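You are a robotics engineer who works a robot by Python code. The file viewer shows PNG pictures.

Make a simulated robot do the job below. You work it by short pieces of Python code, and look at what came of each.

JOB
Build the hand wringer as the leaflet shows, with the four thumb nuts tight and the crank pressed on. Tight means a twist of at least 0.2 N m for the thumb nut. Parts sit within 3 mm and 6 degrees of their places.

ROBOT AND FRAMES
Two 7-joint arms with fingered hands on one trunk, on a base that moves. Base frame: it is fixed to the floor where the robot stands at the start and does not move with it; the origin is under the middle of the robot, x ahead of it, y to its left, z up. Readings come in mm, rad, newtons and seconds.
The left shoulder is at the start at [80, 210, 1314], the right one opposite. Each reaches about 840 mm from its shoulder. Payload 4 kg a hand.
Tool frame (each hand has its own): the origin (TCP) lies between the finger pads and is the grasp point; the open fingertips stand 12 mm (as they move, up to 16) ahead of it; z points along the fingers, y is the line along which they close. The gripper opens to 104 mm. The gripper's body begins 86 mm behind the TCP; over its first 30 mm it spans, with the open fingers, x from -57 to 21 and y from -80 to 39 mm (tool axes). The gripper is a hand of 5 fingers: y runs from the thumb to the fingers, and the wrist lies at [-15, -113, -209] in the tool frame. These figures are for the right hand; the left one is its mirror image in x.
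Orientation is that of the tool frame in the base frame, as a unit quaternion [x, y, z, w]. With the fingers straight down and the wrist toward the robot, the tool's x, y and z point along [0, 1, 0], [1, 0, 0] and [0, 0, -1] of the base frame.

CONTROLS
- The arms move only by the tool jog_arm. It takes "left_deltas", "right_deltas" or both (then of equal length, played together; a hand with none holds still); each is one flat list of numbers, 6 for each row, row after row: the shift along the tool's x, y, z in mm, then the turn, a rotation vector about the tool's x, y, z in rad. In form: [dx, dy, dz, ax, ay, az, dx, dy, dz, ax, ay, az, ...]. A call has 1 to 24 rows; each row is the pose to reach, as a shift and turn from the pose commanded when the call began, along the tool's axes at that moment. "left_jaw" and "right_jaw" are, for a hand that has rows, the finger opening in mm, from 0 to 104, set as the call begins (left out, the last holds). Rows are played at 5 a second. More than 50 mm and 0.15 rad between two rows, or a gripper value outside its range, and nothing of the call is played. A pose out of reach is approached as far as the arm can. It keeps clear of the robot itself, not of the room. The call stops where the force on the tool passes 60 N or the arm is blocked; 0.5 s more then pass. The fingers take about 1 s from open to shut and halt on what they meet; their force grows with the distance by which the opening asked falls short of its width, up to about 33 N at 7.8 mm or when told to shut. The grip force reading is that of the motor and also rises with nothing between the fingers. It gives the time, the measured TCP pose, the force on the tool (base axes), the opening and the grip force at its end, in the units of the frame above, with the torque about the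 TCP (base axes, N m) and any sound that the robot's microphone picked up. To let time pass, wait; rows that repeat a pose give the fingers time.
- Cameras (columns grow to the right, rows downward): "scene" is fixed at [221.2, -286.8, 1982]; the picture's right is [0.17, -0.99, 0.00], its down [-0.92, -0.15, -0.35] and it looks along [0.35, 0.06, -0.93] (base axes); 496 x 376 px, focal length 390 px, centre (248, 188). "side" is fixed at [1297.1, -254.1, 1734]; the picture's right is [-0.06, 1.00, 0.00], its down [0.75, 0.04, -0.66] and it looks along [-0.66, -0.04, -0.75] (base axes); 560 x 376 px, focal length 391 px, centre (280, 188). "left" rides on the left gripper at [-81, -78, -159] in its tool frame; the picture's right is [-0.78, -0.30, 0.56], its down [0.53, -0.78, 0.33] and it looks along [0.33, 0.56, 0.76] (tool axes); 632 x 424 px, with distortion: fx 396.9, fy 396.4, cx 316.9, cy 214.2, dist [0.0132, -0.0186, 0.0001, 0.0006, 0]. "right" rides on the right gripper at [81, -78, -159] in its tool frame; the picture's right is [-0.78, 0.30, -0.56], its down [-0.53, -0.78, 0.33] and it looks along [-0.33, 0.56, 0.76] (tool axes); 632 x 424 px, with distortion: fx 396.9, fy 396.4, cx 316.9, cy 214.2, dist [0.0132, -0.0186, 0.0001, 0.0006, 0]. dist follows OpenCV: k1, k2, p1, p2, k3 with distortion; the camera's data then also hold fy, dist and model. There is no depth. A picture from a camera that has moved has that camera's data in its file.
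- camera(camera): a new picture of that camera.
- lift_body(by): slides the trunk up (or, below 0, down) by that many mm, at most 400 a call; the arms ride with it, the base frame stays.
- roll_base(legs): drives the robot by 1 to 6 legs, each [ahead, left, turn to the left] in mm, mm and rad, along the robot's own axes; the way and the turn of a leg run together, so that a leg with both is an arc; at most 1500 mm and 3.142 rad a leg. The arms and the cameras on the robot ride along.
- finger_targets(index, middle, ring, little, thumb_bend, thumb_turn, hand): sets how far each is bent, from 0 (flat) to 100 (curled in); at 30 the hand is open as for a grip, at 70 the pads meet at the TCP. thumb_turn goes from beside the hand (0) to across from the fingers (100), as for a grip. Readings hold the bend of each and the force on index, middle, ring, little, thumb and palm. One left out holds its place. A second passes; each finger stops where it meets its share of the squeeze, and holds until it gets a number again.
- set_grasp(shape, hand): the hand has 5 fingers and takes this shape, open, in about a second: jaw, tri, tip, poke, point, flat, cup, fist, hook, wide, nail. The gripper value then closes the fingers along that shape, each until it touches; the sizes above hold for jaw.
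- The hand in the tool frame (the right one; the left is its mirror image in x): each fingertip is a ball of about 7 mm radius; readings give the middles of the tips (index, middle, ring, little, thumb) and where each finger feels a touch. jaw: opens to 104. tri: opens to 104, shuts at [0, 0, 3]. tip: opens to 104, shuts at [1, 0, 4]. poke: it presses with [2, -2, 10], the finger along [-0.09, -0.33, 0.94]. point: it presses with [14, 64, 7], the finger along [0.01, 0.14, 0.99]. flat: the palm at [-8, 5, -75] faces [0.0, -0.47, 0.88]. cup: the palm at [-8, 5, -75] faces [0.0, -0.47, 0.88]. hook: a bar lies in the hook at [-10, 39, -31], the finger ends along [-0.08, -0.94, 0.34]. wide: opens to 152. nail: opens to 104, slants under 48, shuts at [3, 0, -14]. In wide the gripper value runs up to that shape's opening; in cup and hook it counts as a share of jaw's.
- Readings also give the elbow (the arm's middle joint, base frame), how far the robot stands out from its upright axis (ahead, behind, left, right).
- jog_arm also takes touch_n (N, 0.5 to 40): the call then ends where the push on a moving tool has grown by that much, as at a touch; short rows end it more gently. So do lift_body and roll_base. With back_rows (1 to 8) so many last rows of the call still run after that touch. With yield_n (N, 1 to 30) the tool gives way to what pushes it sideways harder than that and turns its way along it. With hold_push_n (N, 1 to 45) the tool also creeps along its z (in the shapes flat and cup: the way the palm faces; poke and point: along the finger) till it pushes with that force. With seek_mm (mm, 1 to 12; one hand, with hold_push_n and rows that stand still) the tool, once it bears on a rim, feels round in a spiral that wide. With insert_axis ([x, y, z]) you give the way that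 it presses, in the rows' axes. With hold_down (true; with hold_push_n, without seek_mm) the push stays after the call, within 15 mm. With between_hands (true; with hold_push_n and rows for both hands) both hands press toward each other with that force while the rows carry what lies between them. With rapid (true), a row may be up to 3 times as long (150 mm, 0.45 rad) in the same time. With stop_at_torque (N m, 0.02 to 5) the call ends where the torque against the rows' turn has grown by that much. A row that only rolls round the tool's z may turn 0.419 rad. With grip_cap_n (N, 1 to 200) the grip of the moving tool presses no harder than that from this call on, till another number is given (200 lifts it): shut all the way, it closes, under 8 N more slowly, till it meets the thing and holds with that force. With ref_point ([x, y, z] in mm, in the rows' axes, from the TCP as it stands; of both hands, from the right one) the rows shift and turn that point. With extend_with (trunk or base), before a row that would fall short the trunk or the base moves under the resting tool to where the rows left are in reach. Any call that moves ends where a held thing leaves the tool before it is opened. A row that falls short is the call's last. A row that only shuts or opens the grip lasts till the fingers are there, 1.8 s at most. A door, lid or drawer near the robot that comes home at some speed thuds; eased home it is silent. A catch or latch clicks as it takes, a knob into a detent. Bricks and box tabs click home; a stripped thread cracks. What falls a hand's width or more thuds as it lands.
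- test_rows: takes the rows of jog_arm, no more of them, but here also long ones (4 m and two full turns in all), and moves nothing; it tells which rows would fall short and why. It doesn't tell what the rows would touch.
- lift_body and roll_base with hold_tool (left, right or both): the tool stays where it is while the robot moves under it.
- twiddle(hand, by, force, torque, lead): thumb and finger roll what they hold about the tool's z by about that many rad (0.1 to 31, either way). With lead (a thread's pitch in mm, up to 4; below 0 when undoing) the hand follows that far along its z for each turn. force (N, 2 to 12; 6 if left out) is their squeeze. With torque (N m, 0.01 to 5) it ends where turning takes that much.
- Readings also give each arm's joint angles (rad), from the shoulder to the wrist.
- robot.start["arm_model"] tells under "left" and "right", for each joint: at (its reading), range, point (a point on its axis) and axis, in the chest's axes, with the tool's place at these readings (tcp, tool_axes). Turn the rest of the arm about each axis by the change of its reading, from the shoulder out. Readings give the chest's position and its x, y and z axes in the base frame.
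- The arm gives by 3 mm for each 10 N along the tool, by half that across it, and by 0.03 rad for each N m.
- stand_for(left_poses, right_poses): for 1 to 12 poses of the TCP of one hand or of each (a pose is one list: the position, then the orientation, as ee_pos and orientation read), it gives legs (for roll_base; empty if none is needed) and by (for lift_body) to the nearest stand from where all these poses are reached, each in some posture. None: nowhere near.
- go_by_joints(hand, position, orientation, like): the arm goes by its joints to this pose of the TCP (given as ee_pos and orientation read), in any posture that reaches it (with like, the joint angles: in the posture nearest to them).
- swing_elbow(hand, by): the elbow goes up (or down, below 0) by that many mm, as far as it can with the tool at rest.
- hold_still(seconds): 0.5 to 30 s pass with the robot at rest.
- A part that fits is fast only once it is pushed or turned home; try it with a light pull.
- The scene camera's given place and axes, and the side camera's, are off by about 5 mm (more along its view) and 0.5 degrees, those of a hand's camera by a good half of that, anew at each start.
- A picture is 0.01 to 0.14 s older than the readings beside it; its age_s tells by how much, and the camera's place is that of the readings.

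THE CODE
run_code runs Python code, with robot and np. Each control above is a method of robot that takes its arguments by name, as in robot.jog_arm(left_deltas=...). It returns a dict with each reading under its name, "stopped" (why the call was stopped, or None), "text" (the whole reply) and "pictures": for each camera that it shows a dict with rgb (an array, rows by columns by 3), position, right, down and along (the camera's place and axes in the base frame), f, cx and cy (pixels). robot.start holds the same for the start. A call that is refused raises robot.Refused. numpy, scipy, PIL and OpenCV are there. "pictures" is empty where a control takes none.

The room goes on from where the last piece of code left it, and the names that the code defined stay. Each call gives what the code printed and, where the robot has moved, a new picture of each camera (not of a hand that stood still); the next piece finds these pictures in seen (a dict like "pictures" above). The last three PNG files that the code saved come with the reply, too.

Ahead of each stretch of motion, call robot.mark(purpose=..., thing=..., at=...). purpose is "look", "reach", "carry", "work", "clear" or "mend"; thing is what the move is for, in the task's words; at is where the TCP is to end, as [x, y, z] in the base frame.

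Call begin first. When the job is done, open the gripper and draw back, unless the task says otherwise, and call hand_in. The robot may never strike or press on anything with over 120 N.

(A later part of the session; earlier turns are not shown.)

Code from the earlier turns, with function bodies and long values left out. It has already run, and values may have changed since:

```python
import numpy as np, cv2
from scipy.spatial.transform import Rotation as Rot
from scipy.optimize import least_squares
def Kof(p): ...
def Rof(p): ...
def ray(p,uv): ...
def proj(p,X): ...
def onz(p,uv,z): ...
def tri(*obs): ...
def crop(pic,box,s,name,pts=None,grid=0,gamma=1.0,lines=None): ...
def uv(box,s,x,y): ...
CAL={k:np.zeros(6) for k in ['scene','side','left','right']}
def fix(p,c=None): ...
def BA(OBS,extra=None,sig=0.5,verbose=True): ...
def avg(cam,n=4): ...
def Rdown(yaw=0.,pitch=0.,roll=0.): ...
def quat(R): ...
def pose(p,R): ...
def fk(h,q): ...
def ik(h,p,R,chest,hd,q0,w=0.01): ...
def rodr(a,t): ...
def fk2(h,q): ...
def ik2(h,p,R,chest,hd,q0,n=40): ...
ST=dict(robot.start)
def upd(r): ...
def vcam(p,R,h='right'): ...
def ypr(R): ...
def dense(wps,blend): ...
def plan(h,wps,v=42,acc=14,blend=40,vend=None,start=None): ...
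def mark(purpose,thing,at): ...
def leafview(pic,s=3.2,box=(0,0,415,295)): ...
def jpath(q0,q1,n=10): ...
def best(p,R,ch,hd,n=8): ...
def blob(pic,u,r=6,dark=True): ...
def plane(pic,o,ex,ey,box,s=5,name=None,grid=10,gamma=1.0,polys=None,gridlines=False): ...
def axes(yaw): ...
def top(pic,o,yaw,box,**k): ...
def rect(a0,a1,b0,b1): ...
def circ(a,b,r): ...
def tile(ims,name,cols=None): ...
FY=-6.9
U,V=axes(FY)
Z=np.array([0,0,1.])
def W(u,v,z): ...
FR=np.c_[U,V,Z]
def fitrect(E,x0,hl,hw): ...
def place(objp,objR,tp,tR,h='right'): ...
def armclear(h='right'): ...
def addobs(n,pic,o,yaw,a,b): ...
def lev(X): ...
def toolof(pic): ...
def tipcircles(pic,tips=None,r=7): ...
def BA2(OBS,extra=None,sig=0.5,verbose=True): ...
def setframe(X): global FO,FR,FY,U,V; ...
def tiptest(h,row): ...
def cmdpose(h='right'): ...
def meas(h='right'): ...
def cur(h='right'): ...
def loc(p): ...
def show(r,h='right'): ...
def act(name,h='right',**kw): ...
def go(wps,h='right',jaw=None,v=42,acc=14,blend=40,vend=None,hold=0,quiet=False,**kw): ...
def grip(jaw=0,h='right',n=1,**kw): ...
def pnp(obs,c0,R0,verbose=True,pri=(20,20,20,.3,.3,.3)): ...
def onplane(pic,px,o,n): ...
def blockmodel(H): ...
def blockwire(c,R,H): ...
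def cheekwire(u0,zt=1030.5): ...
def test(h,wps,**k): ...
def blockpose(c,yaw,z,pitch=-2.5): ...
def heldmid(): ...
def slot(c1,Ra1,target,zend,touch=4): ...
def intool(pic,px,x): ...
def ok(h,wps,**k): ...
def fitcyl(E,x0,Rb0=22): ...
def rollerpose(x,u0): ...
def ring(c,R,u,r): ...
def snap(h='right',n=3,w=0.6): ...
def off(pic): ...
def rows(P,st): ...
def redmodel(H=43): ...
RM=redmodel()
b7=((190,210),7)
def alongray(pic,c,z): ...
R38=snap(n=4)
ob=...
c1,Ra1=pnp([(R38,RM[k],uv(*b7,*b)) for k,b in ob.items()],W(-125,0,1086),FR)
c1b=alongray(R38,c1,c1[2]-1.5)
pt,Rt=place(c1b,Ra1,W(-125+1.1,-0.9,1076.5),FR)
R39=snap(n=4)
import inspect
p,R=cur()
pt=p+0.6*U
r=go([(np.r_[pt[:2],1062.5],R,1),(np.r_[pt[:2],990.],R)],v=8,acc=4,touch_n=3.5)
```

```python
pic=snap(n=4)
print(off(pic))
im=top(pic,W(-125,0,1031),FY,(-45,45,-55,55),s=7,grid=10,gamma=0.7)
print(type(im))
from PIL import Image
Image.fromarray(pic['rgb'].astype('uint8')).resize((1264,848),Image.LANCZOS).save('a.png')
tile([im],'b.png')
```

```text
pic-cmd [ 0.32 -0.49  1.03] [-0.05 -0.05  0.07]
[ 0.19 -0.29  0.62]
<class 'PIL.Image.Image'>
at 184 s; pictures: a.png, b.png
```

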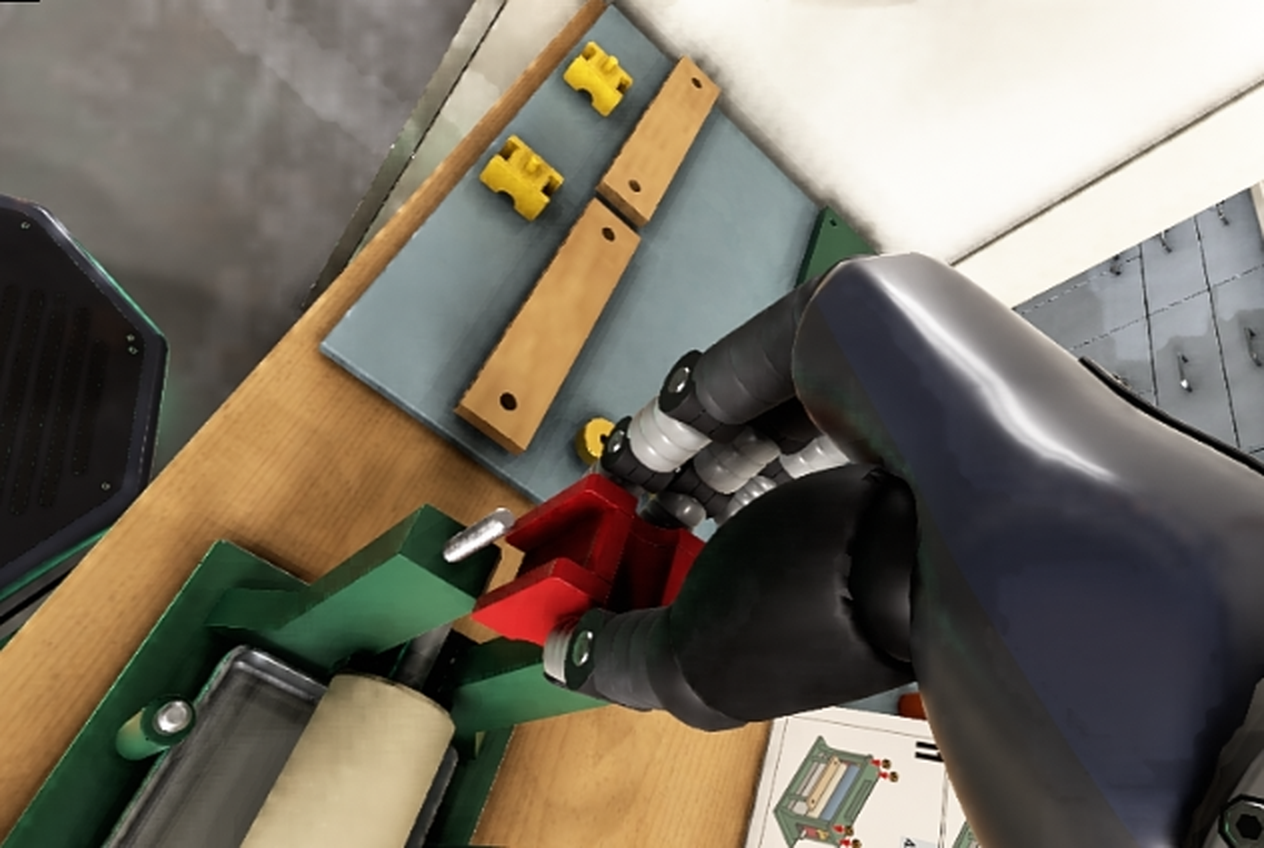

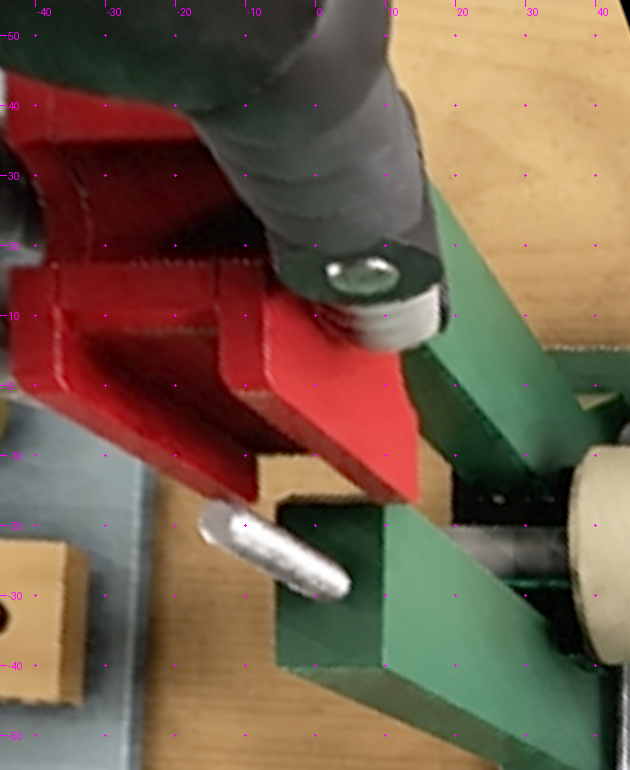

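```python
p,R=cur()
r=go([(np.r_[p[:2],990.],R)],v=6,acc=2,touch_n=5)
print(cur()[0],meas()[0])
```

```text
t 185.3 | cmd [ 538.31 -394.38 1062.43] loc [-127.3     0.76 1062.43] ypr [84.2 -2.4 -0.3] read-cmd [1.49 1.18 1.07] [-0.12 -0.26  0.05] 
    F [0.7, 0.4, 0.1] T [-0.02, -0.02, 0.02] w 24.5 ff [3.8, 5.2, 0.1, 0.0, 9.0, 0.1] elbow [242.2, -522.0, 1202.5]
   > stopped in row 3 (right hand): the force on the tool changed by as much as was asked; the commanded pose now lies on the row's line, as far along as the tool got
[ 538.31 -394.38 1062.43] [ 539.8 -393.2 1063.5]
at 185 s; pictures: scene, side
```

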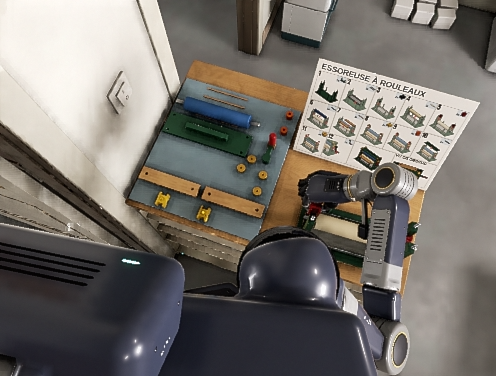

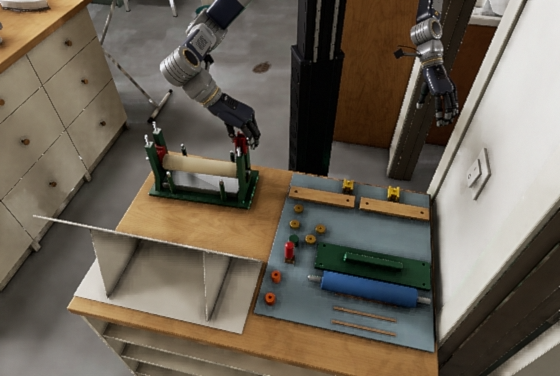

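```python
pic2=snap(n=4)
a=crop(pic,(200,215,370,370),6,'a.png',gamma=0.7)
b=crop(pic2,(200,215,370,370),6,'b.png',gamma=0.7)
print(r['text'][-1200:])
im=top(pic2,W(-125,0,1031),FY,(-45,45,-55,55),s=7,grid=10,gamma=0.7)
tile([im],'c.png')
```

```text
pic-cmd [-2.66  2.2   1.96] [-0.07 -0.17  0.18]
68, 0.211, 2.145, -0.658, -0.508, 1.185]
left_elbow: [-105.7, 170.1, 1298.9]
right_ee_pos: [539.8, -393.2, 1063.5]
right_orientation: [0.05, 0.999, 0.02, 0.006]
right_ft_force: [0.7, 0.4, 0.1]
right_wrist_torque: [-0.02, -0.02, 0.02]
right_grip_width: 24.5
right_gripper_force: 8.8
right_shape: fingers
right_bend: [59.0, 60.0, 50.0, 50.0, 67.0, 100.0]
right_finger forces: [3.8, 5.2, 0.1, 0.0, 9.0, 0.1]
right_fingertips: [[7.7, 17.3, 5.9], [-12.0, 17.1, 6.1], [-28.7, 32.5, 0.4], [-42.3, 35.0, -11.8], [-0.5, -21.1, 6.4]]
right_touch: [[7.7, 11.4, 6.7], [-10.7, 12.2, 7.4], -, -, [-1.5, -15.8, 5.6]]
right_joint angles: [-1.077, -0.745, 1.609, 1.768, 1.443, -1.655, -1.419]
right_elbow: [242.2, -522.0, 1202.5]
right joints allow a turn about the tool's z of: [2.967, -2.094]
trunk travel left (down, up): [-799.0, 41.0]
robot x, y, heading: [145.2, -148.5, 0.354]
stands out: [352.0, 270.0, 462.0, 536.0]
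chest position: [147.3, -151.6, 1424.3]
chest axes: [[0.9388, 0.3445, -0.0005], [-0.3445, 0.9388, 0.0004], [0.0006, -0.0003, 1.0]]
stopped in row 3 (right hand): the force on the tool changed by as much as was asked; the commanded pose now lies on the row's line, as far along as the tool got
at 185 s; pictures: a.png, b.png, c.png
```

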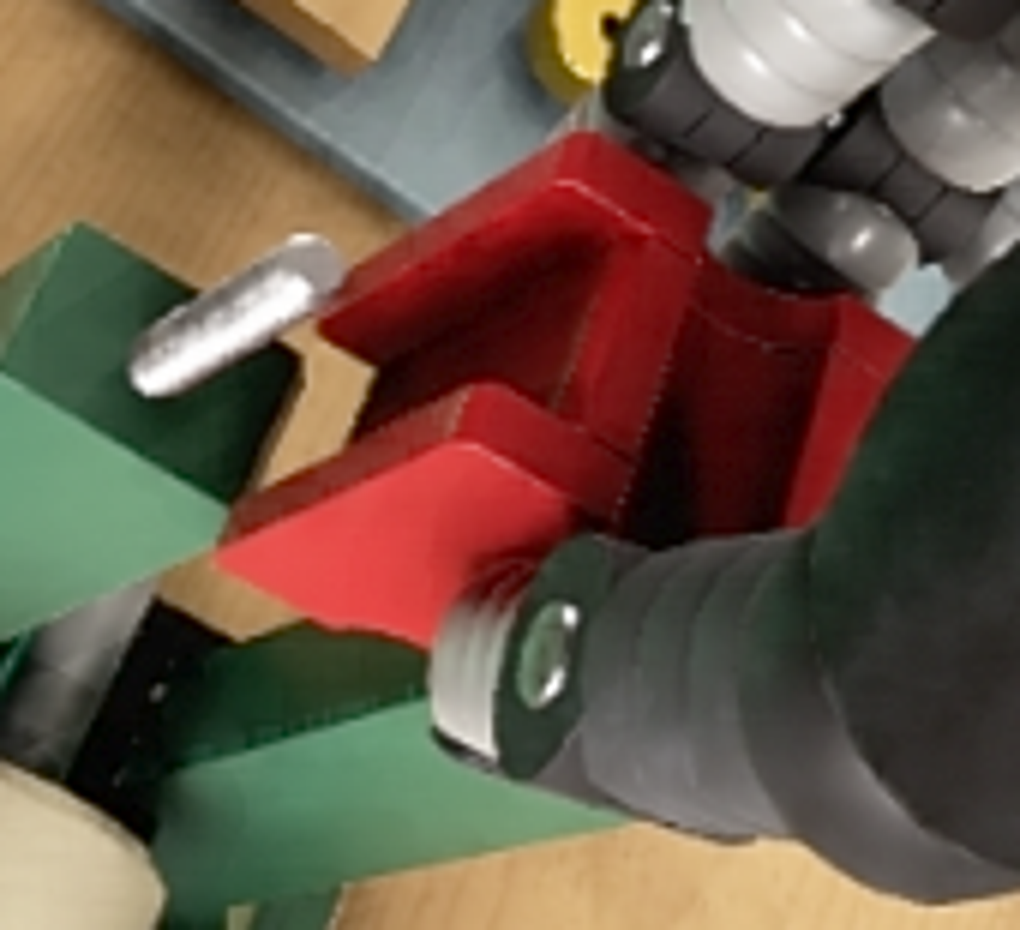

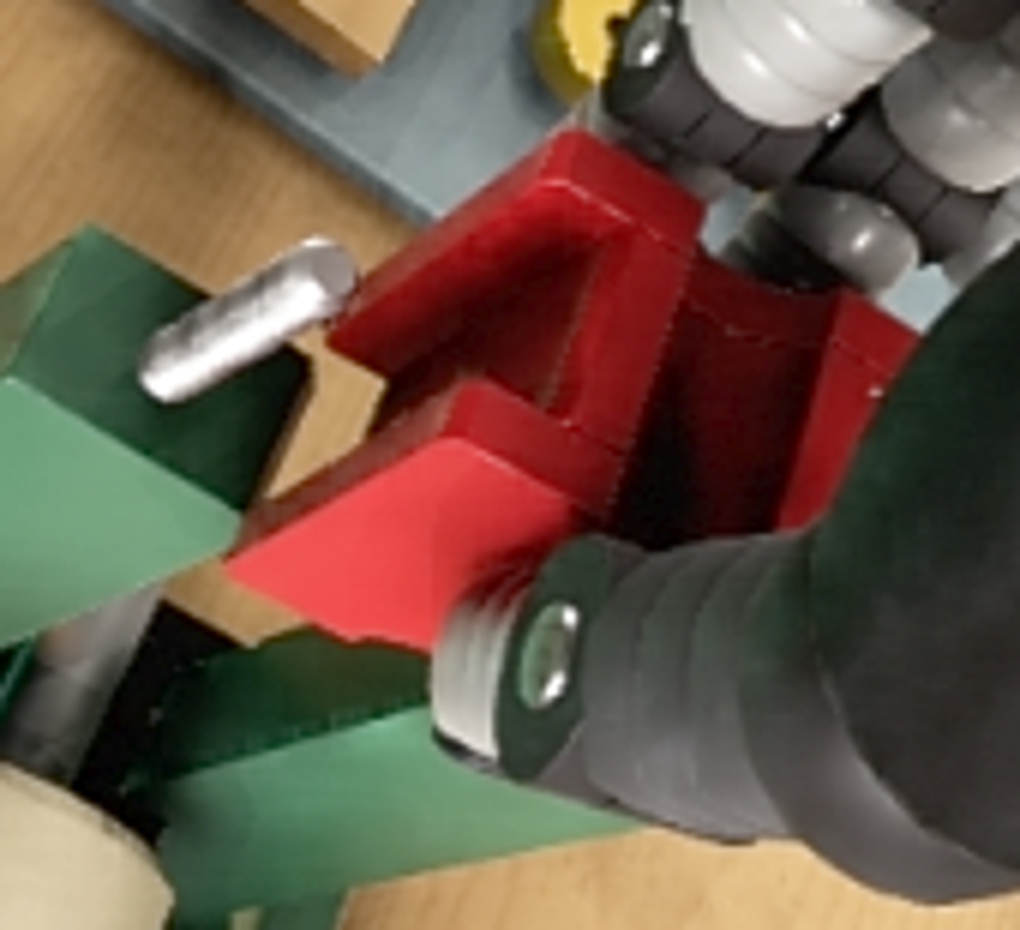

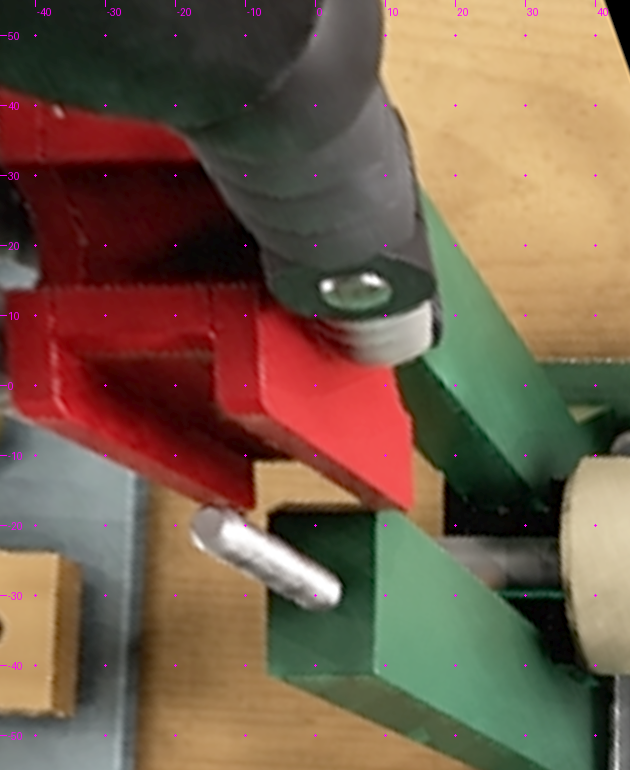

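```python
bx=(215,225,335,335)
crop(pic2,bx,10,'a.png',gamma=0.6,grid=10)
crop(pic2,(190,215,370,380),6,'b.png',gamma=0.6,lines=cheekwire(-125))
```

```text
at 185 s; pictures: a.png, b.png
```

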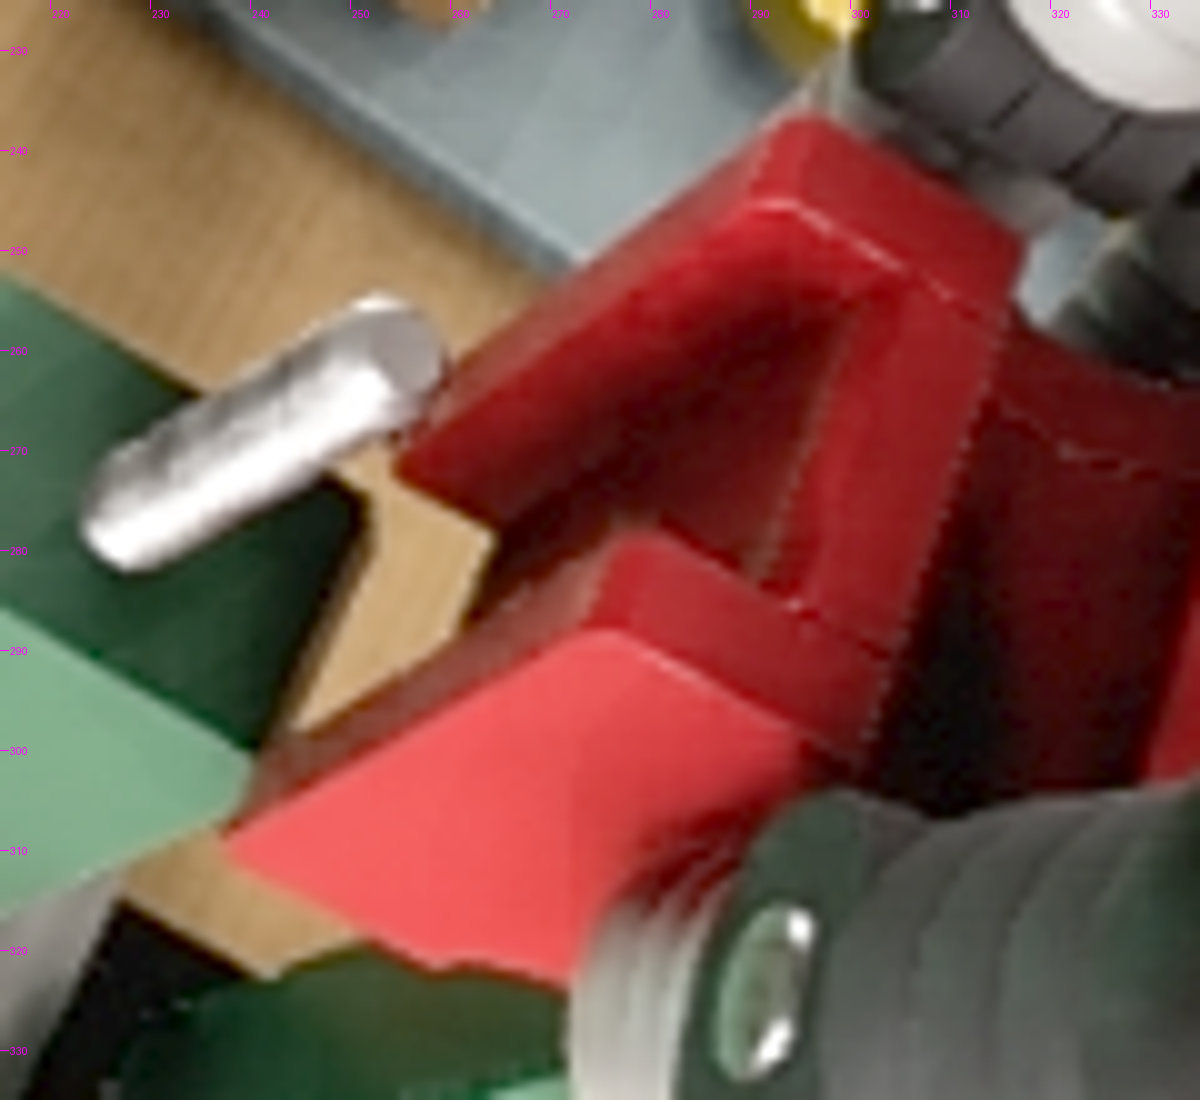

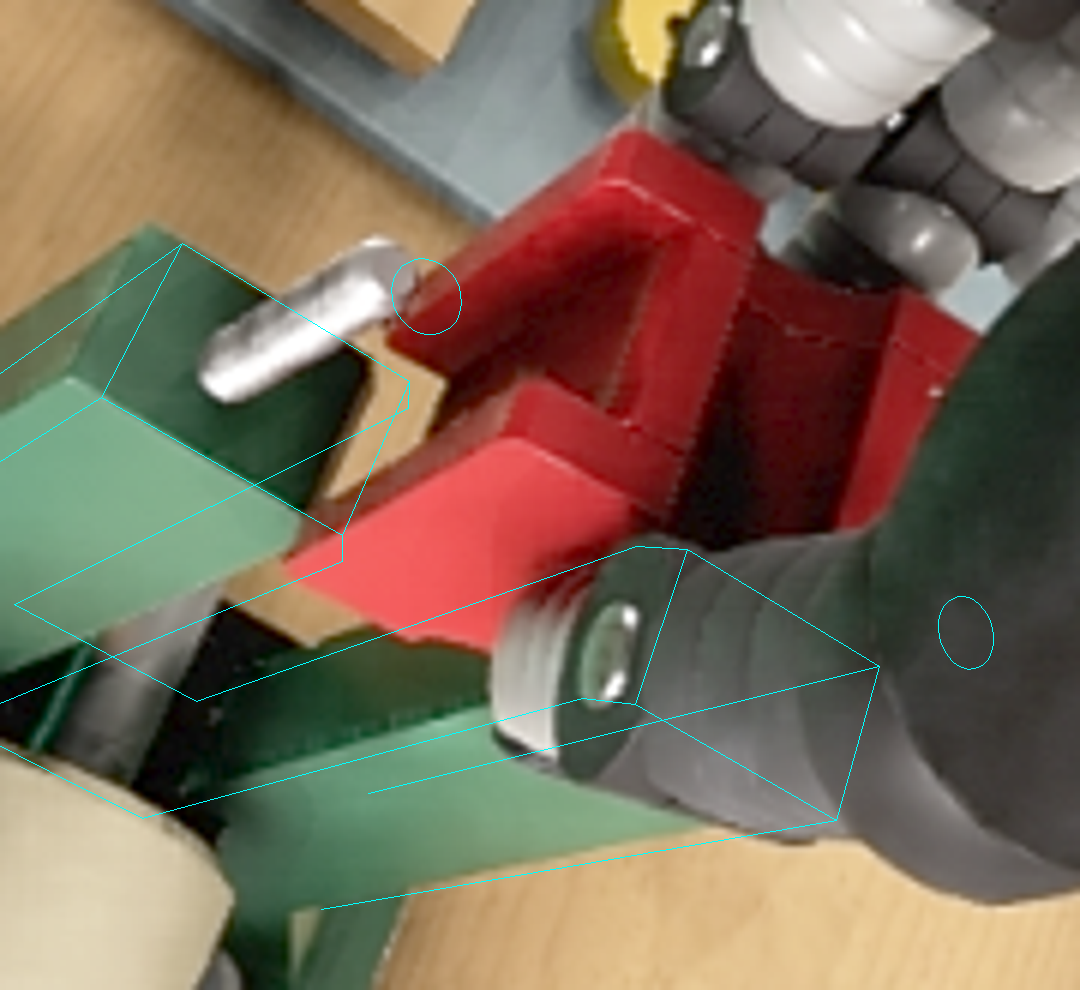

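```python
b2=(190,215,370,380)
def fitpose(pic,pts,c0,R0,rot=True,pri=(20,20,20,.3,.3,.3)):
    "pts: list of (model point, pixel)"
    def f(x):
        Rr=Rot.from_rotvec(x[3:]).as_matrix()@R0; c=c0+x[:3]
        r=[np.array(proj(pic,c+Rr@np.array(m,float))).ravel()[:2]-np.array(px) for m,px in pts]
        return np.r_[np.concatenate(r),0.5*x/np.array(pri)]
    s=least_squares(f,np.zeros(6)); x=s.x
    print('res',s.fun[:-6].round(1)); return c0+x[:3],Rot.from_rotvec(x[3:]).as_matrix()@R0
def rv(R): return np.degrees(Rot.from_matrix(FR.T@R).as_rotvec())
ck=[((-7.8,-40,0),uv(b2,6,150,226)),((7.8,-40,0),uv(b2,6,70,377)),((0,-28,30),uv(bx,10,400,350)),((7.8,-16,0),uv(bx,10,255,755)),((-7.8,-16,0),uv(bx,10,365,492))]
cc,Rc=fitpose(pic2,ck,W(-125,0,1030.5),FR,pri=(10,10,1.5,.002,.002,.002)); print(loc(cc))
bk=[(RM['A'],uv(bx,10,770,128)),(RM['A2'],uv(bx,10,803,112)),(RM['B2'],uv(bx,10,780,203)),(RM['Cb'],uv(bx,10,400,475)),(RM['D2'],uv(bx,10,650,530)),(RM['D4'],uv(bx,10,612,630)),(RM['Eb'],uv(bx,10,222,852)),(RM['G1'],uv(bx,10,1028,235)),(RM['G'],uv(b2,6,905,288))]
cb,Rb=fitpose(pic2,bk,W(-125,0,1075),FR); print(loc(cb),rv(Rb),loc(cb-43*Rb[:,2]),'rel',loc(cb-43*Rb[:,2])-loc(cc), loc(cb)-loc(cc))
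crop(pic2,b2,6,'b.png',gamma=0.6,lines=blockwire(cb,Rb,43))
```

```text
res [-0.3 -0.7 -0.7 -0.4 -0.5  0.3  0.6 -0.1  1.1  0.8]
[-126.11   -3.06 1028.31]
res [ 0.6 -1.9  1.6  0.2  0.2  0.  -0.1  0.1 -0.1  0.2 -0.5  0.6  0.5  0.5 -0.6  0.5 -1.5 -0.3]
[-124.58   -5.18 1077.33] [ 4.16  0.08 -0.21] [-124.64   -2.06 1034.44] rel [1.47 1.   6.13] [ 1.53 -2.12 49.02]
at 185 s; pictures: b.png
```

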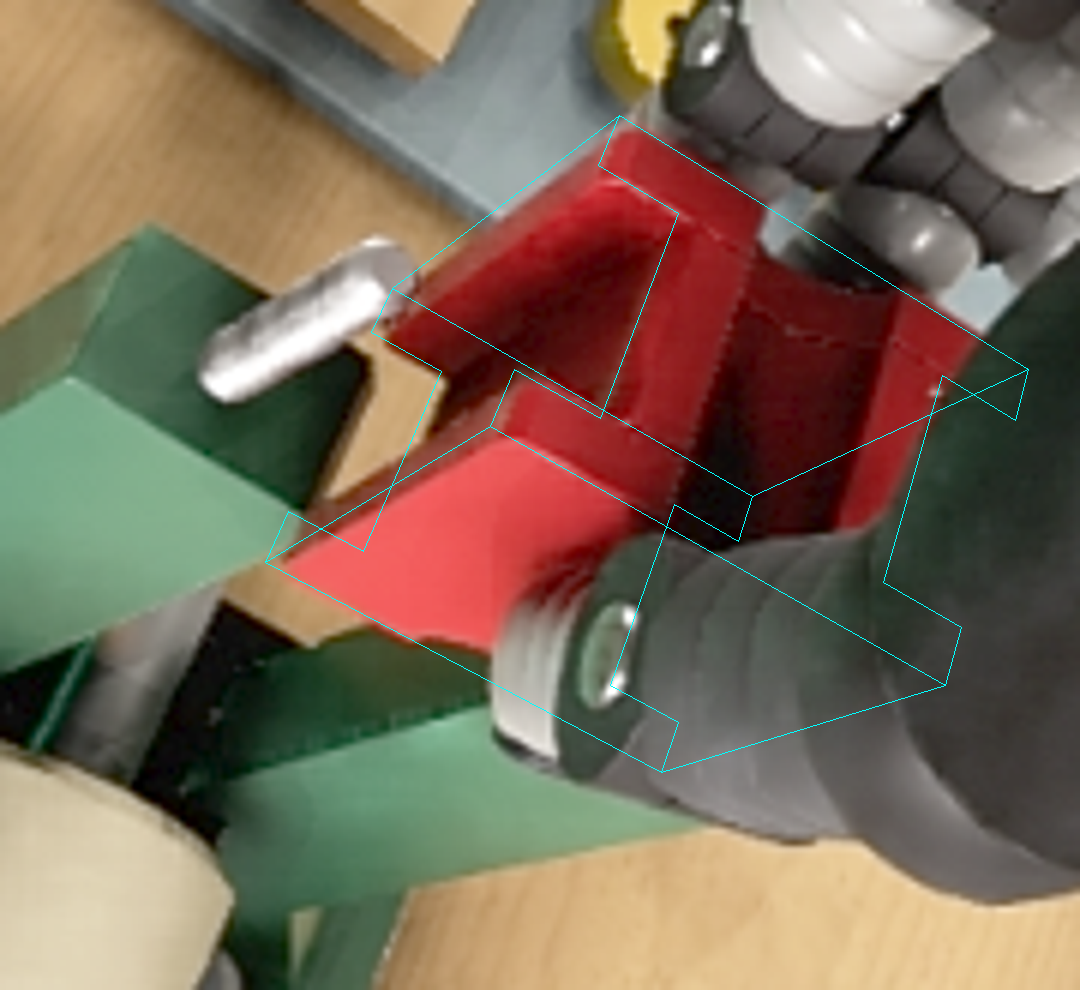

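```python
p,R=cur()
R2=Rot.from_rotvec(np.radians(-3.5)*U).as_matrix()@R
pt=p+0.6*U-1.0*V
go([(pt+Z*1.0,R2)],v=10,acc=6,quiet=True)
r=go([(np.r_[pt[:2],990.],R2)],v=6,acc=2,touch_n=5)
```

```text
t 187.8 | cmd [ 537.27 -394.65 1061.88] loc [-126.91   -0.24 1061.88] ypr [84.2 -2.5  3.2] read-cmd [ 0.02  0.95 -1.58] [-0.2  -0.05  0.15] 
    F [-0.1, -0.5, -0.3] T [0.03, 0.02, 0.01] w 24.5 ff [4.1, 4.4, 0.1, 0.1, 8.6, 0.0] elbow [255.0, -525.3, 1206.9]
   > stopped in row 3 (right hand): the force on the tool changed by as much as was asked; the commanded pose now lies on the row's line, as far along as the tool got
at 188 s; pictures: scene, right, side
```

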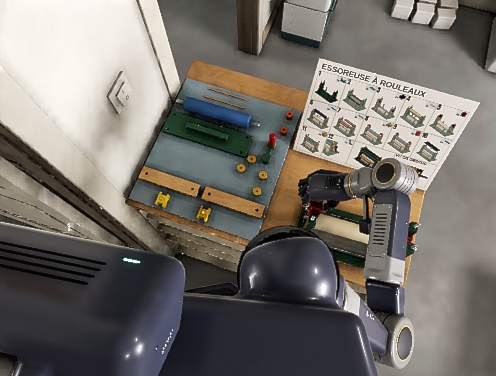

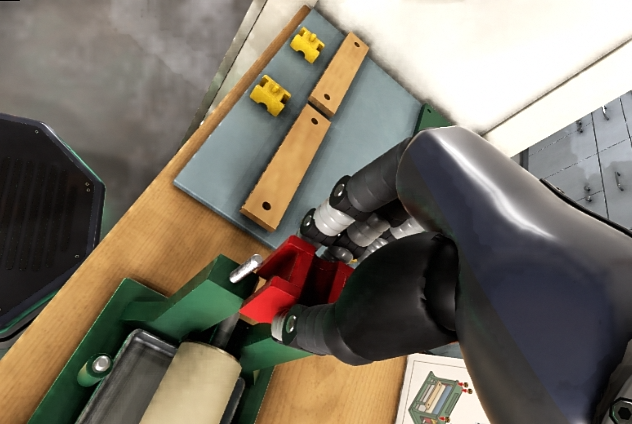

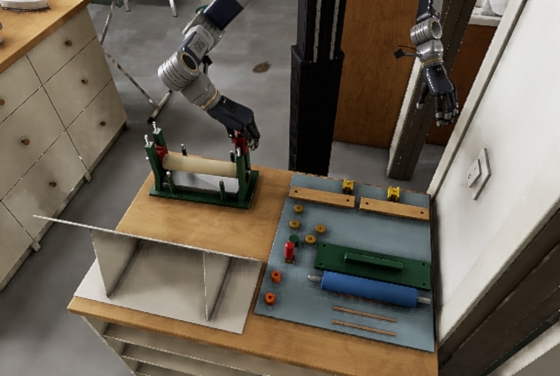

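```python
pic3=snap(n=4)
crop(pic3,(200,215,370,380),6,'a.png',gamma=0.6)
im=top(pic3,W(-125,0,1030.5),FY,(-45,45,-55,55),s=9,grid=10,gamma=0.6)
tile([im],'c.png')
sd=avg('side',4)
crop(sd,(215,110,275,175),14,'b.png',gamma=0.6)
```

```text
pic-cmd [-0.8   0.55  0.16] [-0.    0.04  0.19]
at 188 s; pictures: a.png, c.png, b.png
```

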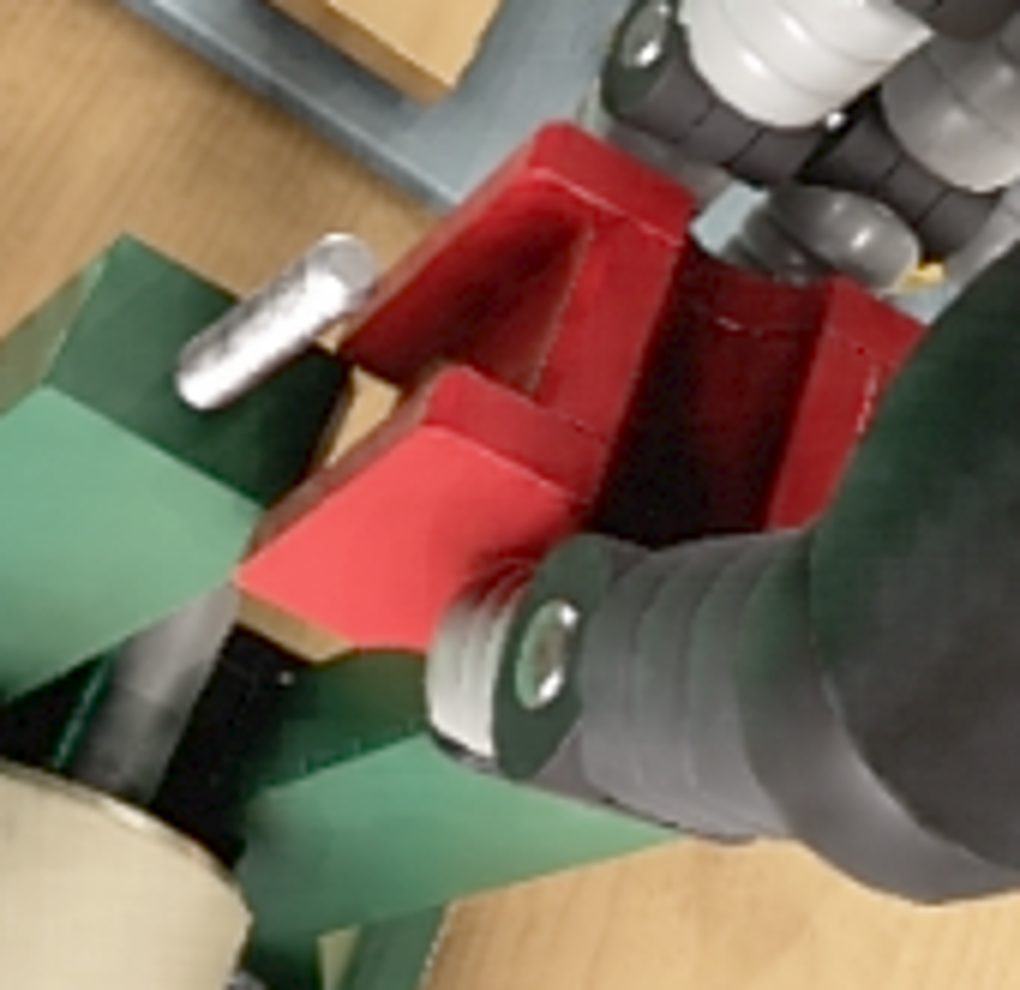

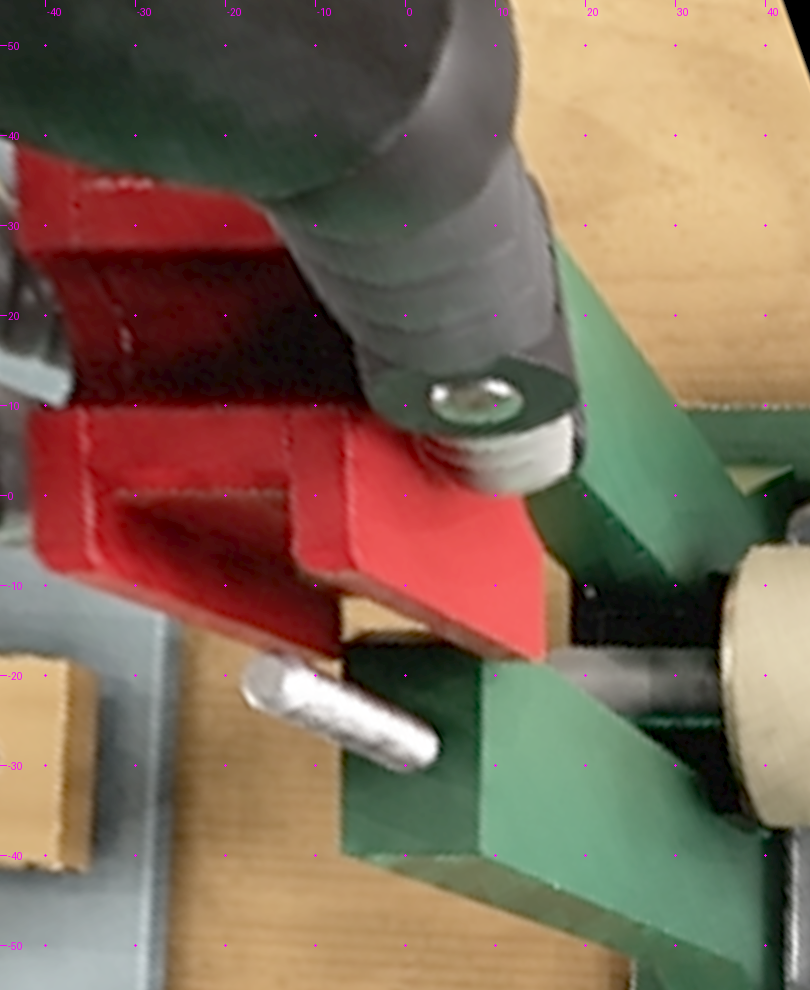

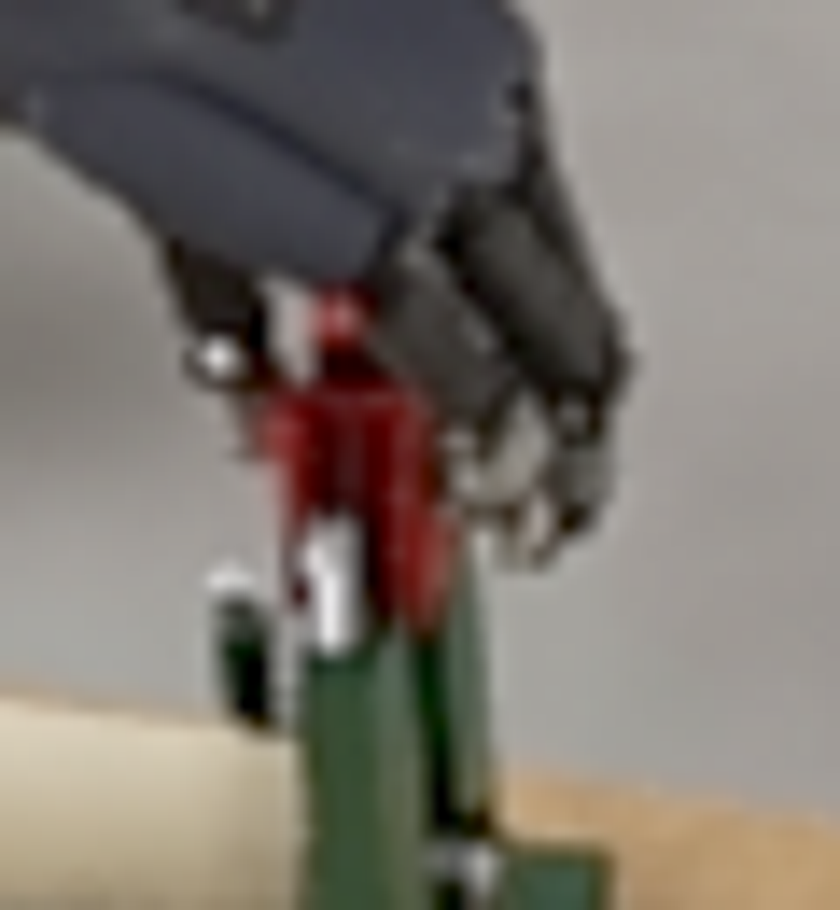

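```python
b3=(200,215,370,380)
ck=[((-7.8,-40,0),uv(b3,6,124,234)),((7.8,-40,0),uv(b3,6,48,386)),((0,-28,30),uv(b3,6,347,267)),((7.8,-16,0),uv(b3,6,264,512)),((-7.8,-16,0),uv(b3,6,345,365))]
cc,Rc=fitpose(pic3,ck,W(-125,0,1030.5),FR,pri=(10,10,.3,.002,.002,.002)); print(loc(cc))
bk=[(RM['A'],uv(b3,6,538,132)),(RM['A2'],uv(b3,6,560,119)),(RM['B2'],uv(b3,6,540,172)),(RM['Cb'],uv(b3,6,338,352)),(RM['D2'],uv(b3,6,462,365)),(RM['D4'],uv(b3,6,440,425)),(RM['Eb'],uv(b3,6,236,580)),(RM['G1'],uv(b3,6,697,195)),(RM['G'],uv(b3,6,838,275)),((13.8,-6.5,0),uv(b3,6,590,503))]
cb,Rb=fitpose(pic3,bk,W(-125,0,1075),FR); print(loc(cb),rv(Rb),loc(cb-43*Rb[:,2]),'rel',loc(cb-43*Rb[:,2])-loc(cc), loc(cb)-loc(cc))
for zb in (1030.5,1029,1028):
    far=cb+Rb@np.array([-8.7,18,-43]); f2=alongray(pic3,far,zb); s=np.linalg.norm(f2-fix(pic3)['position'])/np.linalg.norm(far-fix(pic3)['position'])
    o=fix(pic3)['position']; print(zb,s,[ (loc(o+s*(cb+Rb@np.array(m)-o))-loc(cc)).round(1) for m in [(0,0,0),(0,0,-43),(-8.7,18,-43),(-8.7,-18,-43)]])
```

```text
res [-1.1 -0.5 -1.9 -0.4 -0.6  0.   3.1  0.9  0.9 -0.2]
[-125.05   -2.52 1030.21]
res [ 0.6 -2.2  1.1  0.2  0.9  0.2  0.1  0.6  0.7  0.5  0.1  0.8  0.2  0.4 -0.8 -0.3 -1.4 -0.4 -1.6  0.3]
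[-124.04   -5.05 1075.88] [ 3.67 -0.72 -0.31] [-123.5    -2.3  1032.97] rel [1.56 0.22 2.76] [ 1.01 -2.53 45.67]
1030.5 1.018986349614213 [array([-0.6, -1.3, 42.9]), array([-0. ,  1.5, -0.8]), array([-8.8, 19.8,  0.3]), array([ -9. , -16.8,  -2.1])]
1029 1.027083706109523 [array([-1.3, -0.8, 41.8]), array([-0.7,  2. , -2.3]), array([-9.6, 20.5, -1.2]), array([ -9.8, -16.4,  -3.6])]
1028 1.032481943773063 [array([-1.7, -0.5, 41. ]), array([-1.2,  2.4, -3.3]), array([-10.1,  21. ,  -2.2]), array([-10.3, -16.1,  -4.6])]
at 188 s; pictures: none, as the robot has not moved
```

```python
for X_ in [W(-132.8,-40,1030.5),W(-117.2,-40,1030.5),W(-125,-28,1060.5)]:
    print(proj(pic3,X_),proj(fix(pic3),X_))
print([k[1] for k in ck])
print(loc(onz(pic3,ck[0][1],1030.5)),loc(onz(pic3,ck[1][1],1030.5)),loc(onz(pic3,ck[2][1],1060.5)),loc(onz(pic3,ck[3][1],1030.5)),loc(onz(pic3,ck[4][1],1030.5)))
print(pic3.keys()); print(CAL)
import dis
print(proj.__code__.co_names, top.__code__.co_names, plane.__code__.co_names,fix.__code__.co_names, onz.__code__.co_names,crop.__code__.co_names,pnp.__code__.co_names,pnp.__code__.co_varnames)
```

```text
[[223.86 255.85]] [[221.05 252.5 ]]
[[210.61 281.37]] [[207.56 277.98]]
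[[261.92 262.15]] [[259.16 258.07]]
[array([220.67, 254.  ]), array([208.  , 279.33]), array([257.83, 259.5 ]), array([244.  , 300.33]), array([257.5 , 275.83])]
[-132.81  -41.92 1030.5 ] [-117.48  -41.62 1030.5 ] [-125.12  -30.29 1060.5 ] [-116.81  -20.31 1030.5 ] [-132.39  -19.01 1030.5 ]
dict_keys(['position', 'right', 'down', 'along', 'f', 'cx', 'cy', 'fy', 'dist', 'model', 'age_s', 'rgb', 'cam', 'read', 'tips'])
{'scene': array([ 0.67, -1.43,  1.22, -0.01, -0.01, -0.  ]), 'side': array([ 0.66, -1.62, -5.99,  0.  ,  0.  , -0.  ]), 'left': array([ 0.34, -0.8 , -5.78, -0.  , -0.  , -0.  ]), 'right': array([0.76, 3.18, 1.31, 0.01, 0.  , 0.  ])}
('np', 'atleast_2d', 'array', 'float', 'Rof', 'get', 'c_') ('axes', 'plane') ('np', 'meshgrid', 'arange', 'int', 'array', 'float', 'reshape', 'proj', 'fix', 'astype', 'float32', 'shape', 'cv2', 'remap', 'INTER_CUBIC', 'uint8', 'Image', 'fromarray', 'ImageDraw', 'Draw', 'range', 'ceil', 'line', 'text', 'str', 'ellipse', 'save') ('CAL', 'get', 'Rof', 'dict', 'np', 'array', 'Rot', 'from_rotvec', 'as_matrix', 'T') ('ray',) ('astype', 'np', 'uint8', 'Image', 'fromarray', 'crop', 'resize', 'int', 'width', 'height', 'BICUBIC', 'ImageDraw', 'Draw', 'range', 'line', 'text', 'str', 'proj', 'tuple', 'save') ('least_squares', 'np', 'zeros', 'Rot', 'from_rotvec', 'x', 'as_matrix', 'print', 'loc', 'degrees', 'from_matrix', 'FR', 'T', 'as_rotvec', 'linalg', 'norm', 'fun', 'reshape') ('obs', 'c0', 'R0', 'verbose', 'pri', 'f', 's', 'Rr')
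at 188 s; pictures: none, as the robot has not moved
```

```python
_fp=fitpose
def fitpose(pic,pts,c0,R0,rot=True,pri=(20,20,20,.3,.3,.3)): return _fp(fix(pic),pts,c0,R0,rot,pri)
print(ST['right_fingertips'],ST['right_touch'])
ims=[top(p_,W(-125,0,1030.5),FY,(-20,25,-35,5),s=14,grid=5,gamma=0.55) for p_ in (pic,pic2,pic3)]
tile(ims,'c.png',cols=3)
ims=[top(p_,W(-125,0,1074),FY,(-22,22,-28,25),s=14,grid=5,gamma=0.55) for p_ in (pic,pic2,pic3)]
tile(ims,'b.png',cols=3)
```

```text
[[7.7, 17.3, 5.9], [-12.0, 17.1, 6.1], [-28.7, 32.5, 0.4], [-42.3, 35.0, -11.8], [0.1, -21.6, 6.3]] [[8.4, 12.4, 6.5], [-11.0, 11.6, 6.3], None, None, [0.1, -15.7, 6.4]]
at 188 s; pictures: c.png, b.png
```

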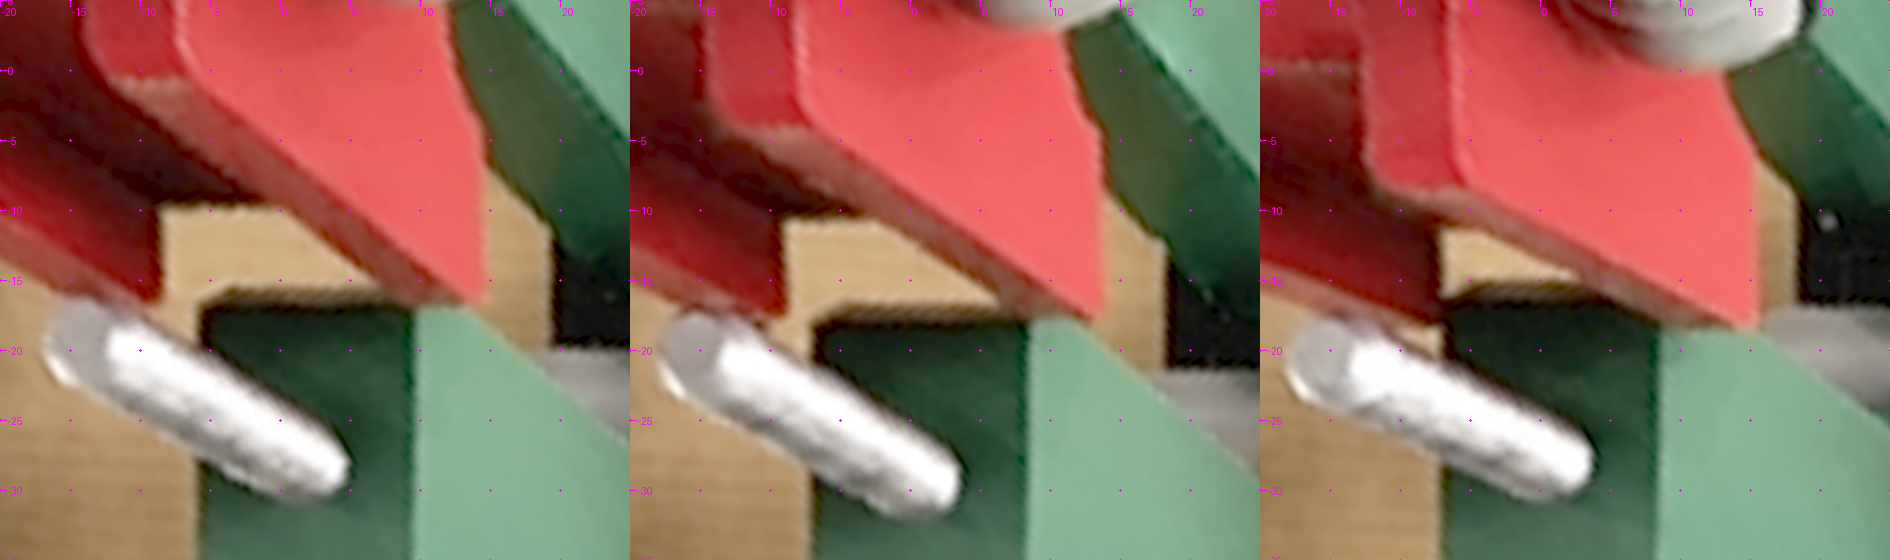

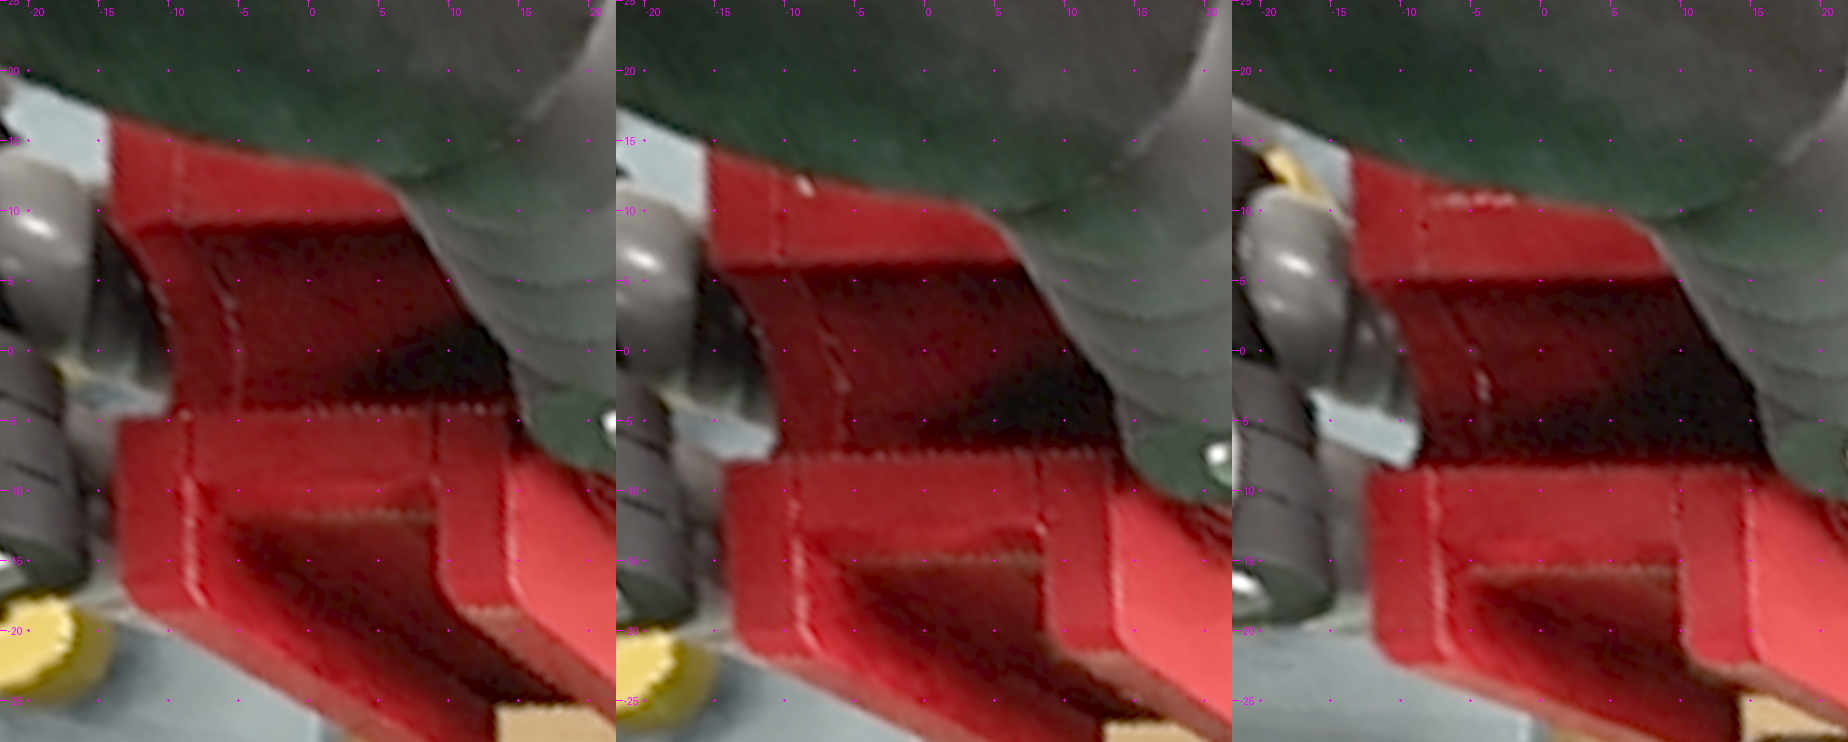

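```python
p,R=cur()
pt=p+1.1*U-0.3*V
go([(pt+Z*1.2,R)],v=10,acc=6,quiet=True)
r=go([(np.r_[pt[:2],992.],R)],v=6,acc=2,touch_n=5)
```

```text
t 191.7 | cmd [ 536.85 -395.71  992.  ] loc [-125.81   -0.54  992.  ] ypr [84.2 -2.5  3.2] read-cmd [-0.45  0.91 -0.2 ] [-0.09 -0.05  0.03] 
    F [0.7, 0.0, -0.3] T [0.05, 0.02, -0.02] w 24.5 ff [4.4, 4.5, 0.1, 0.0, 8.7, 0.1] elbow [249.8, -508.2, 1192.8]
at 192 s; pictures: scene, right, side
```

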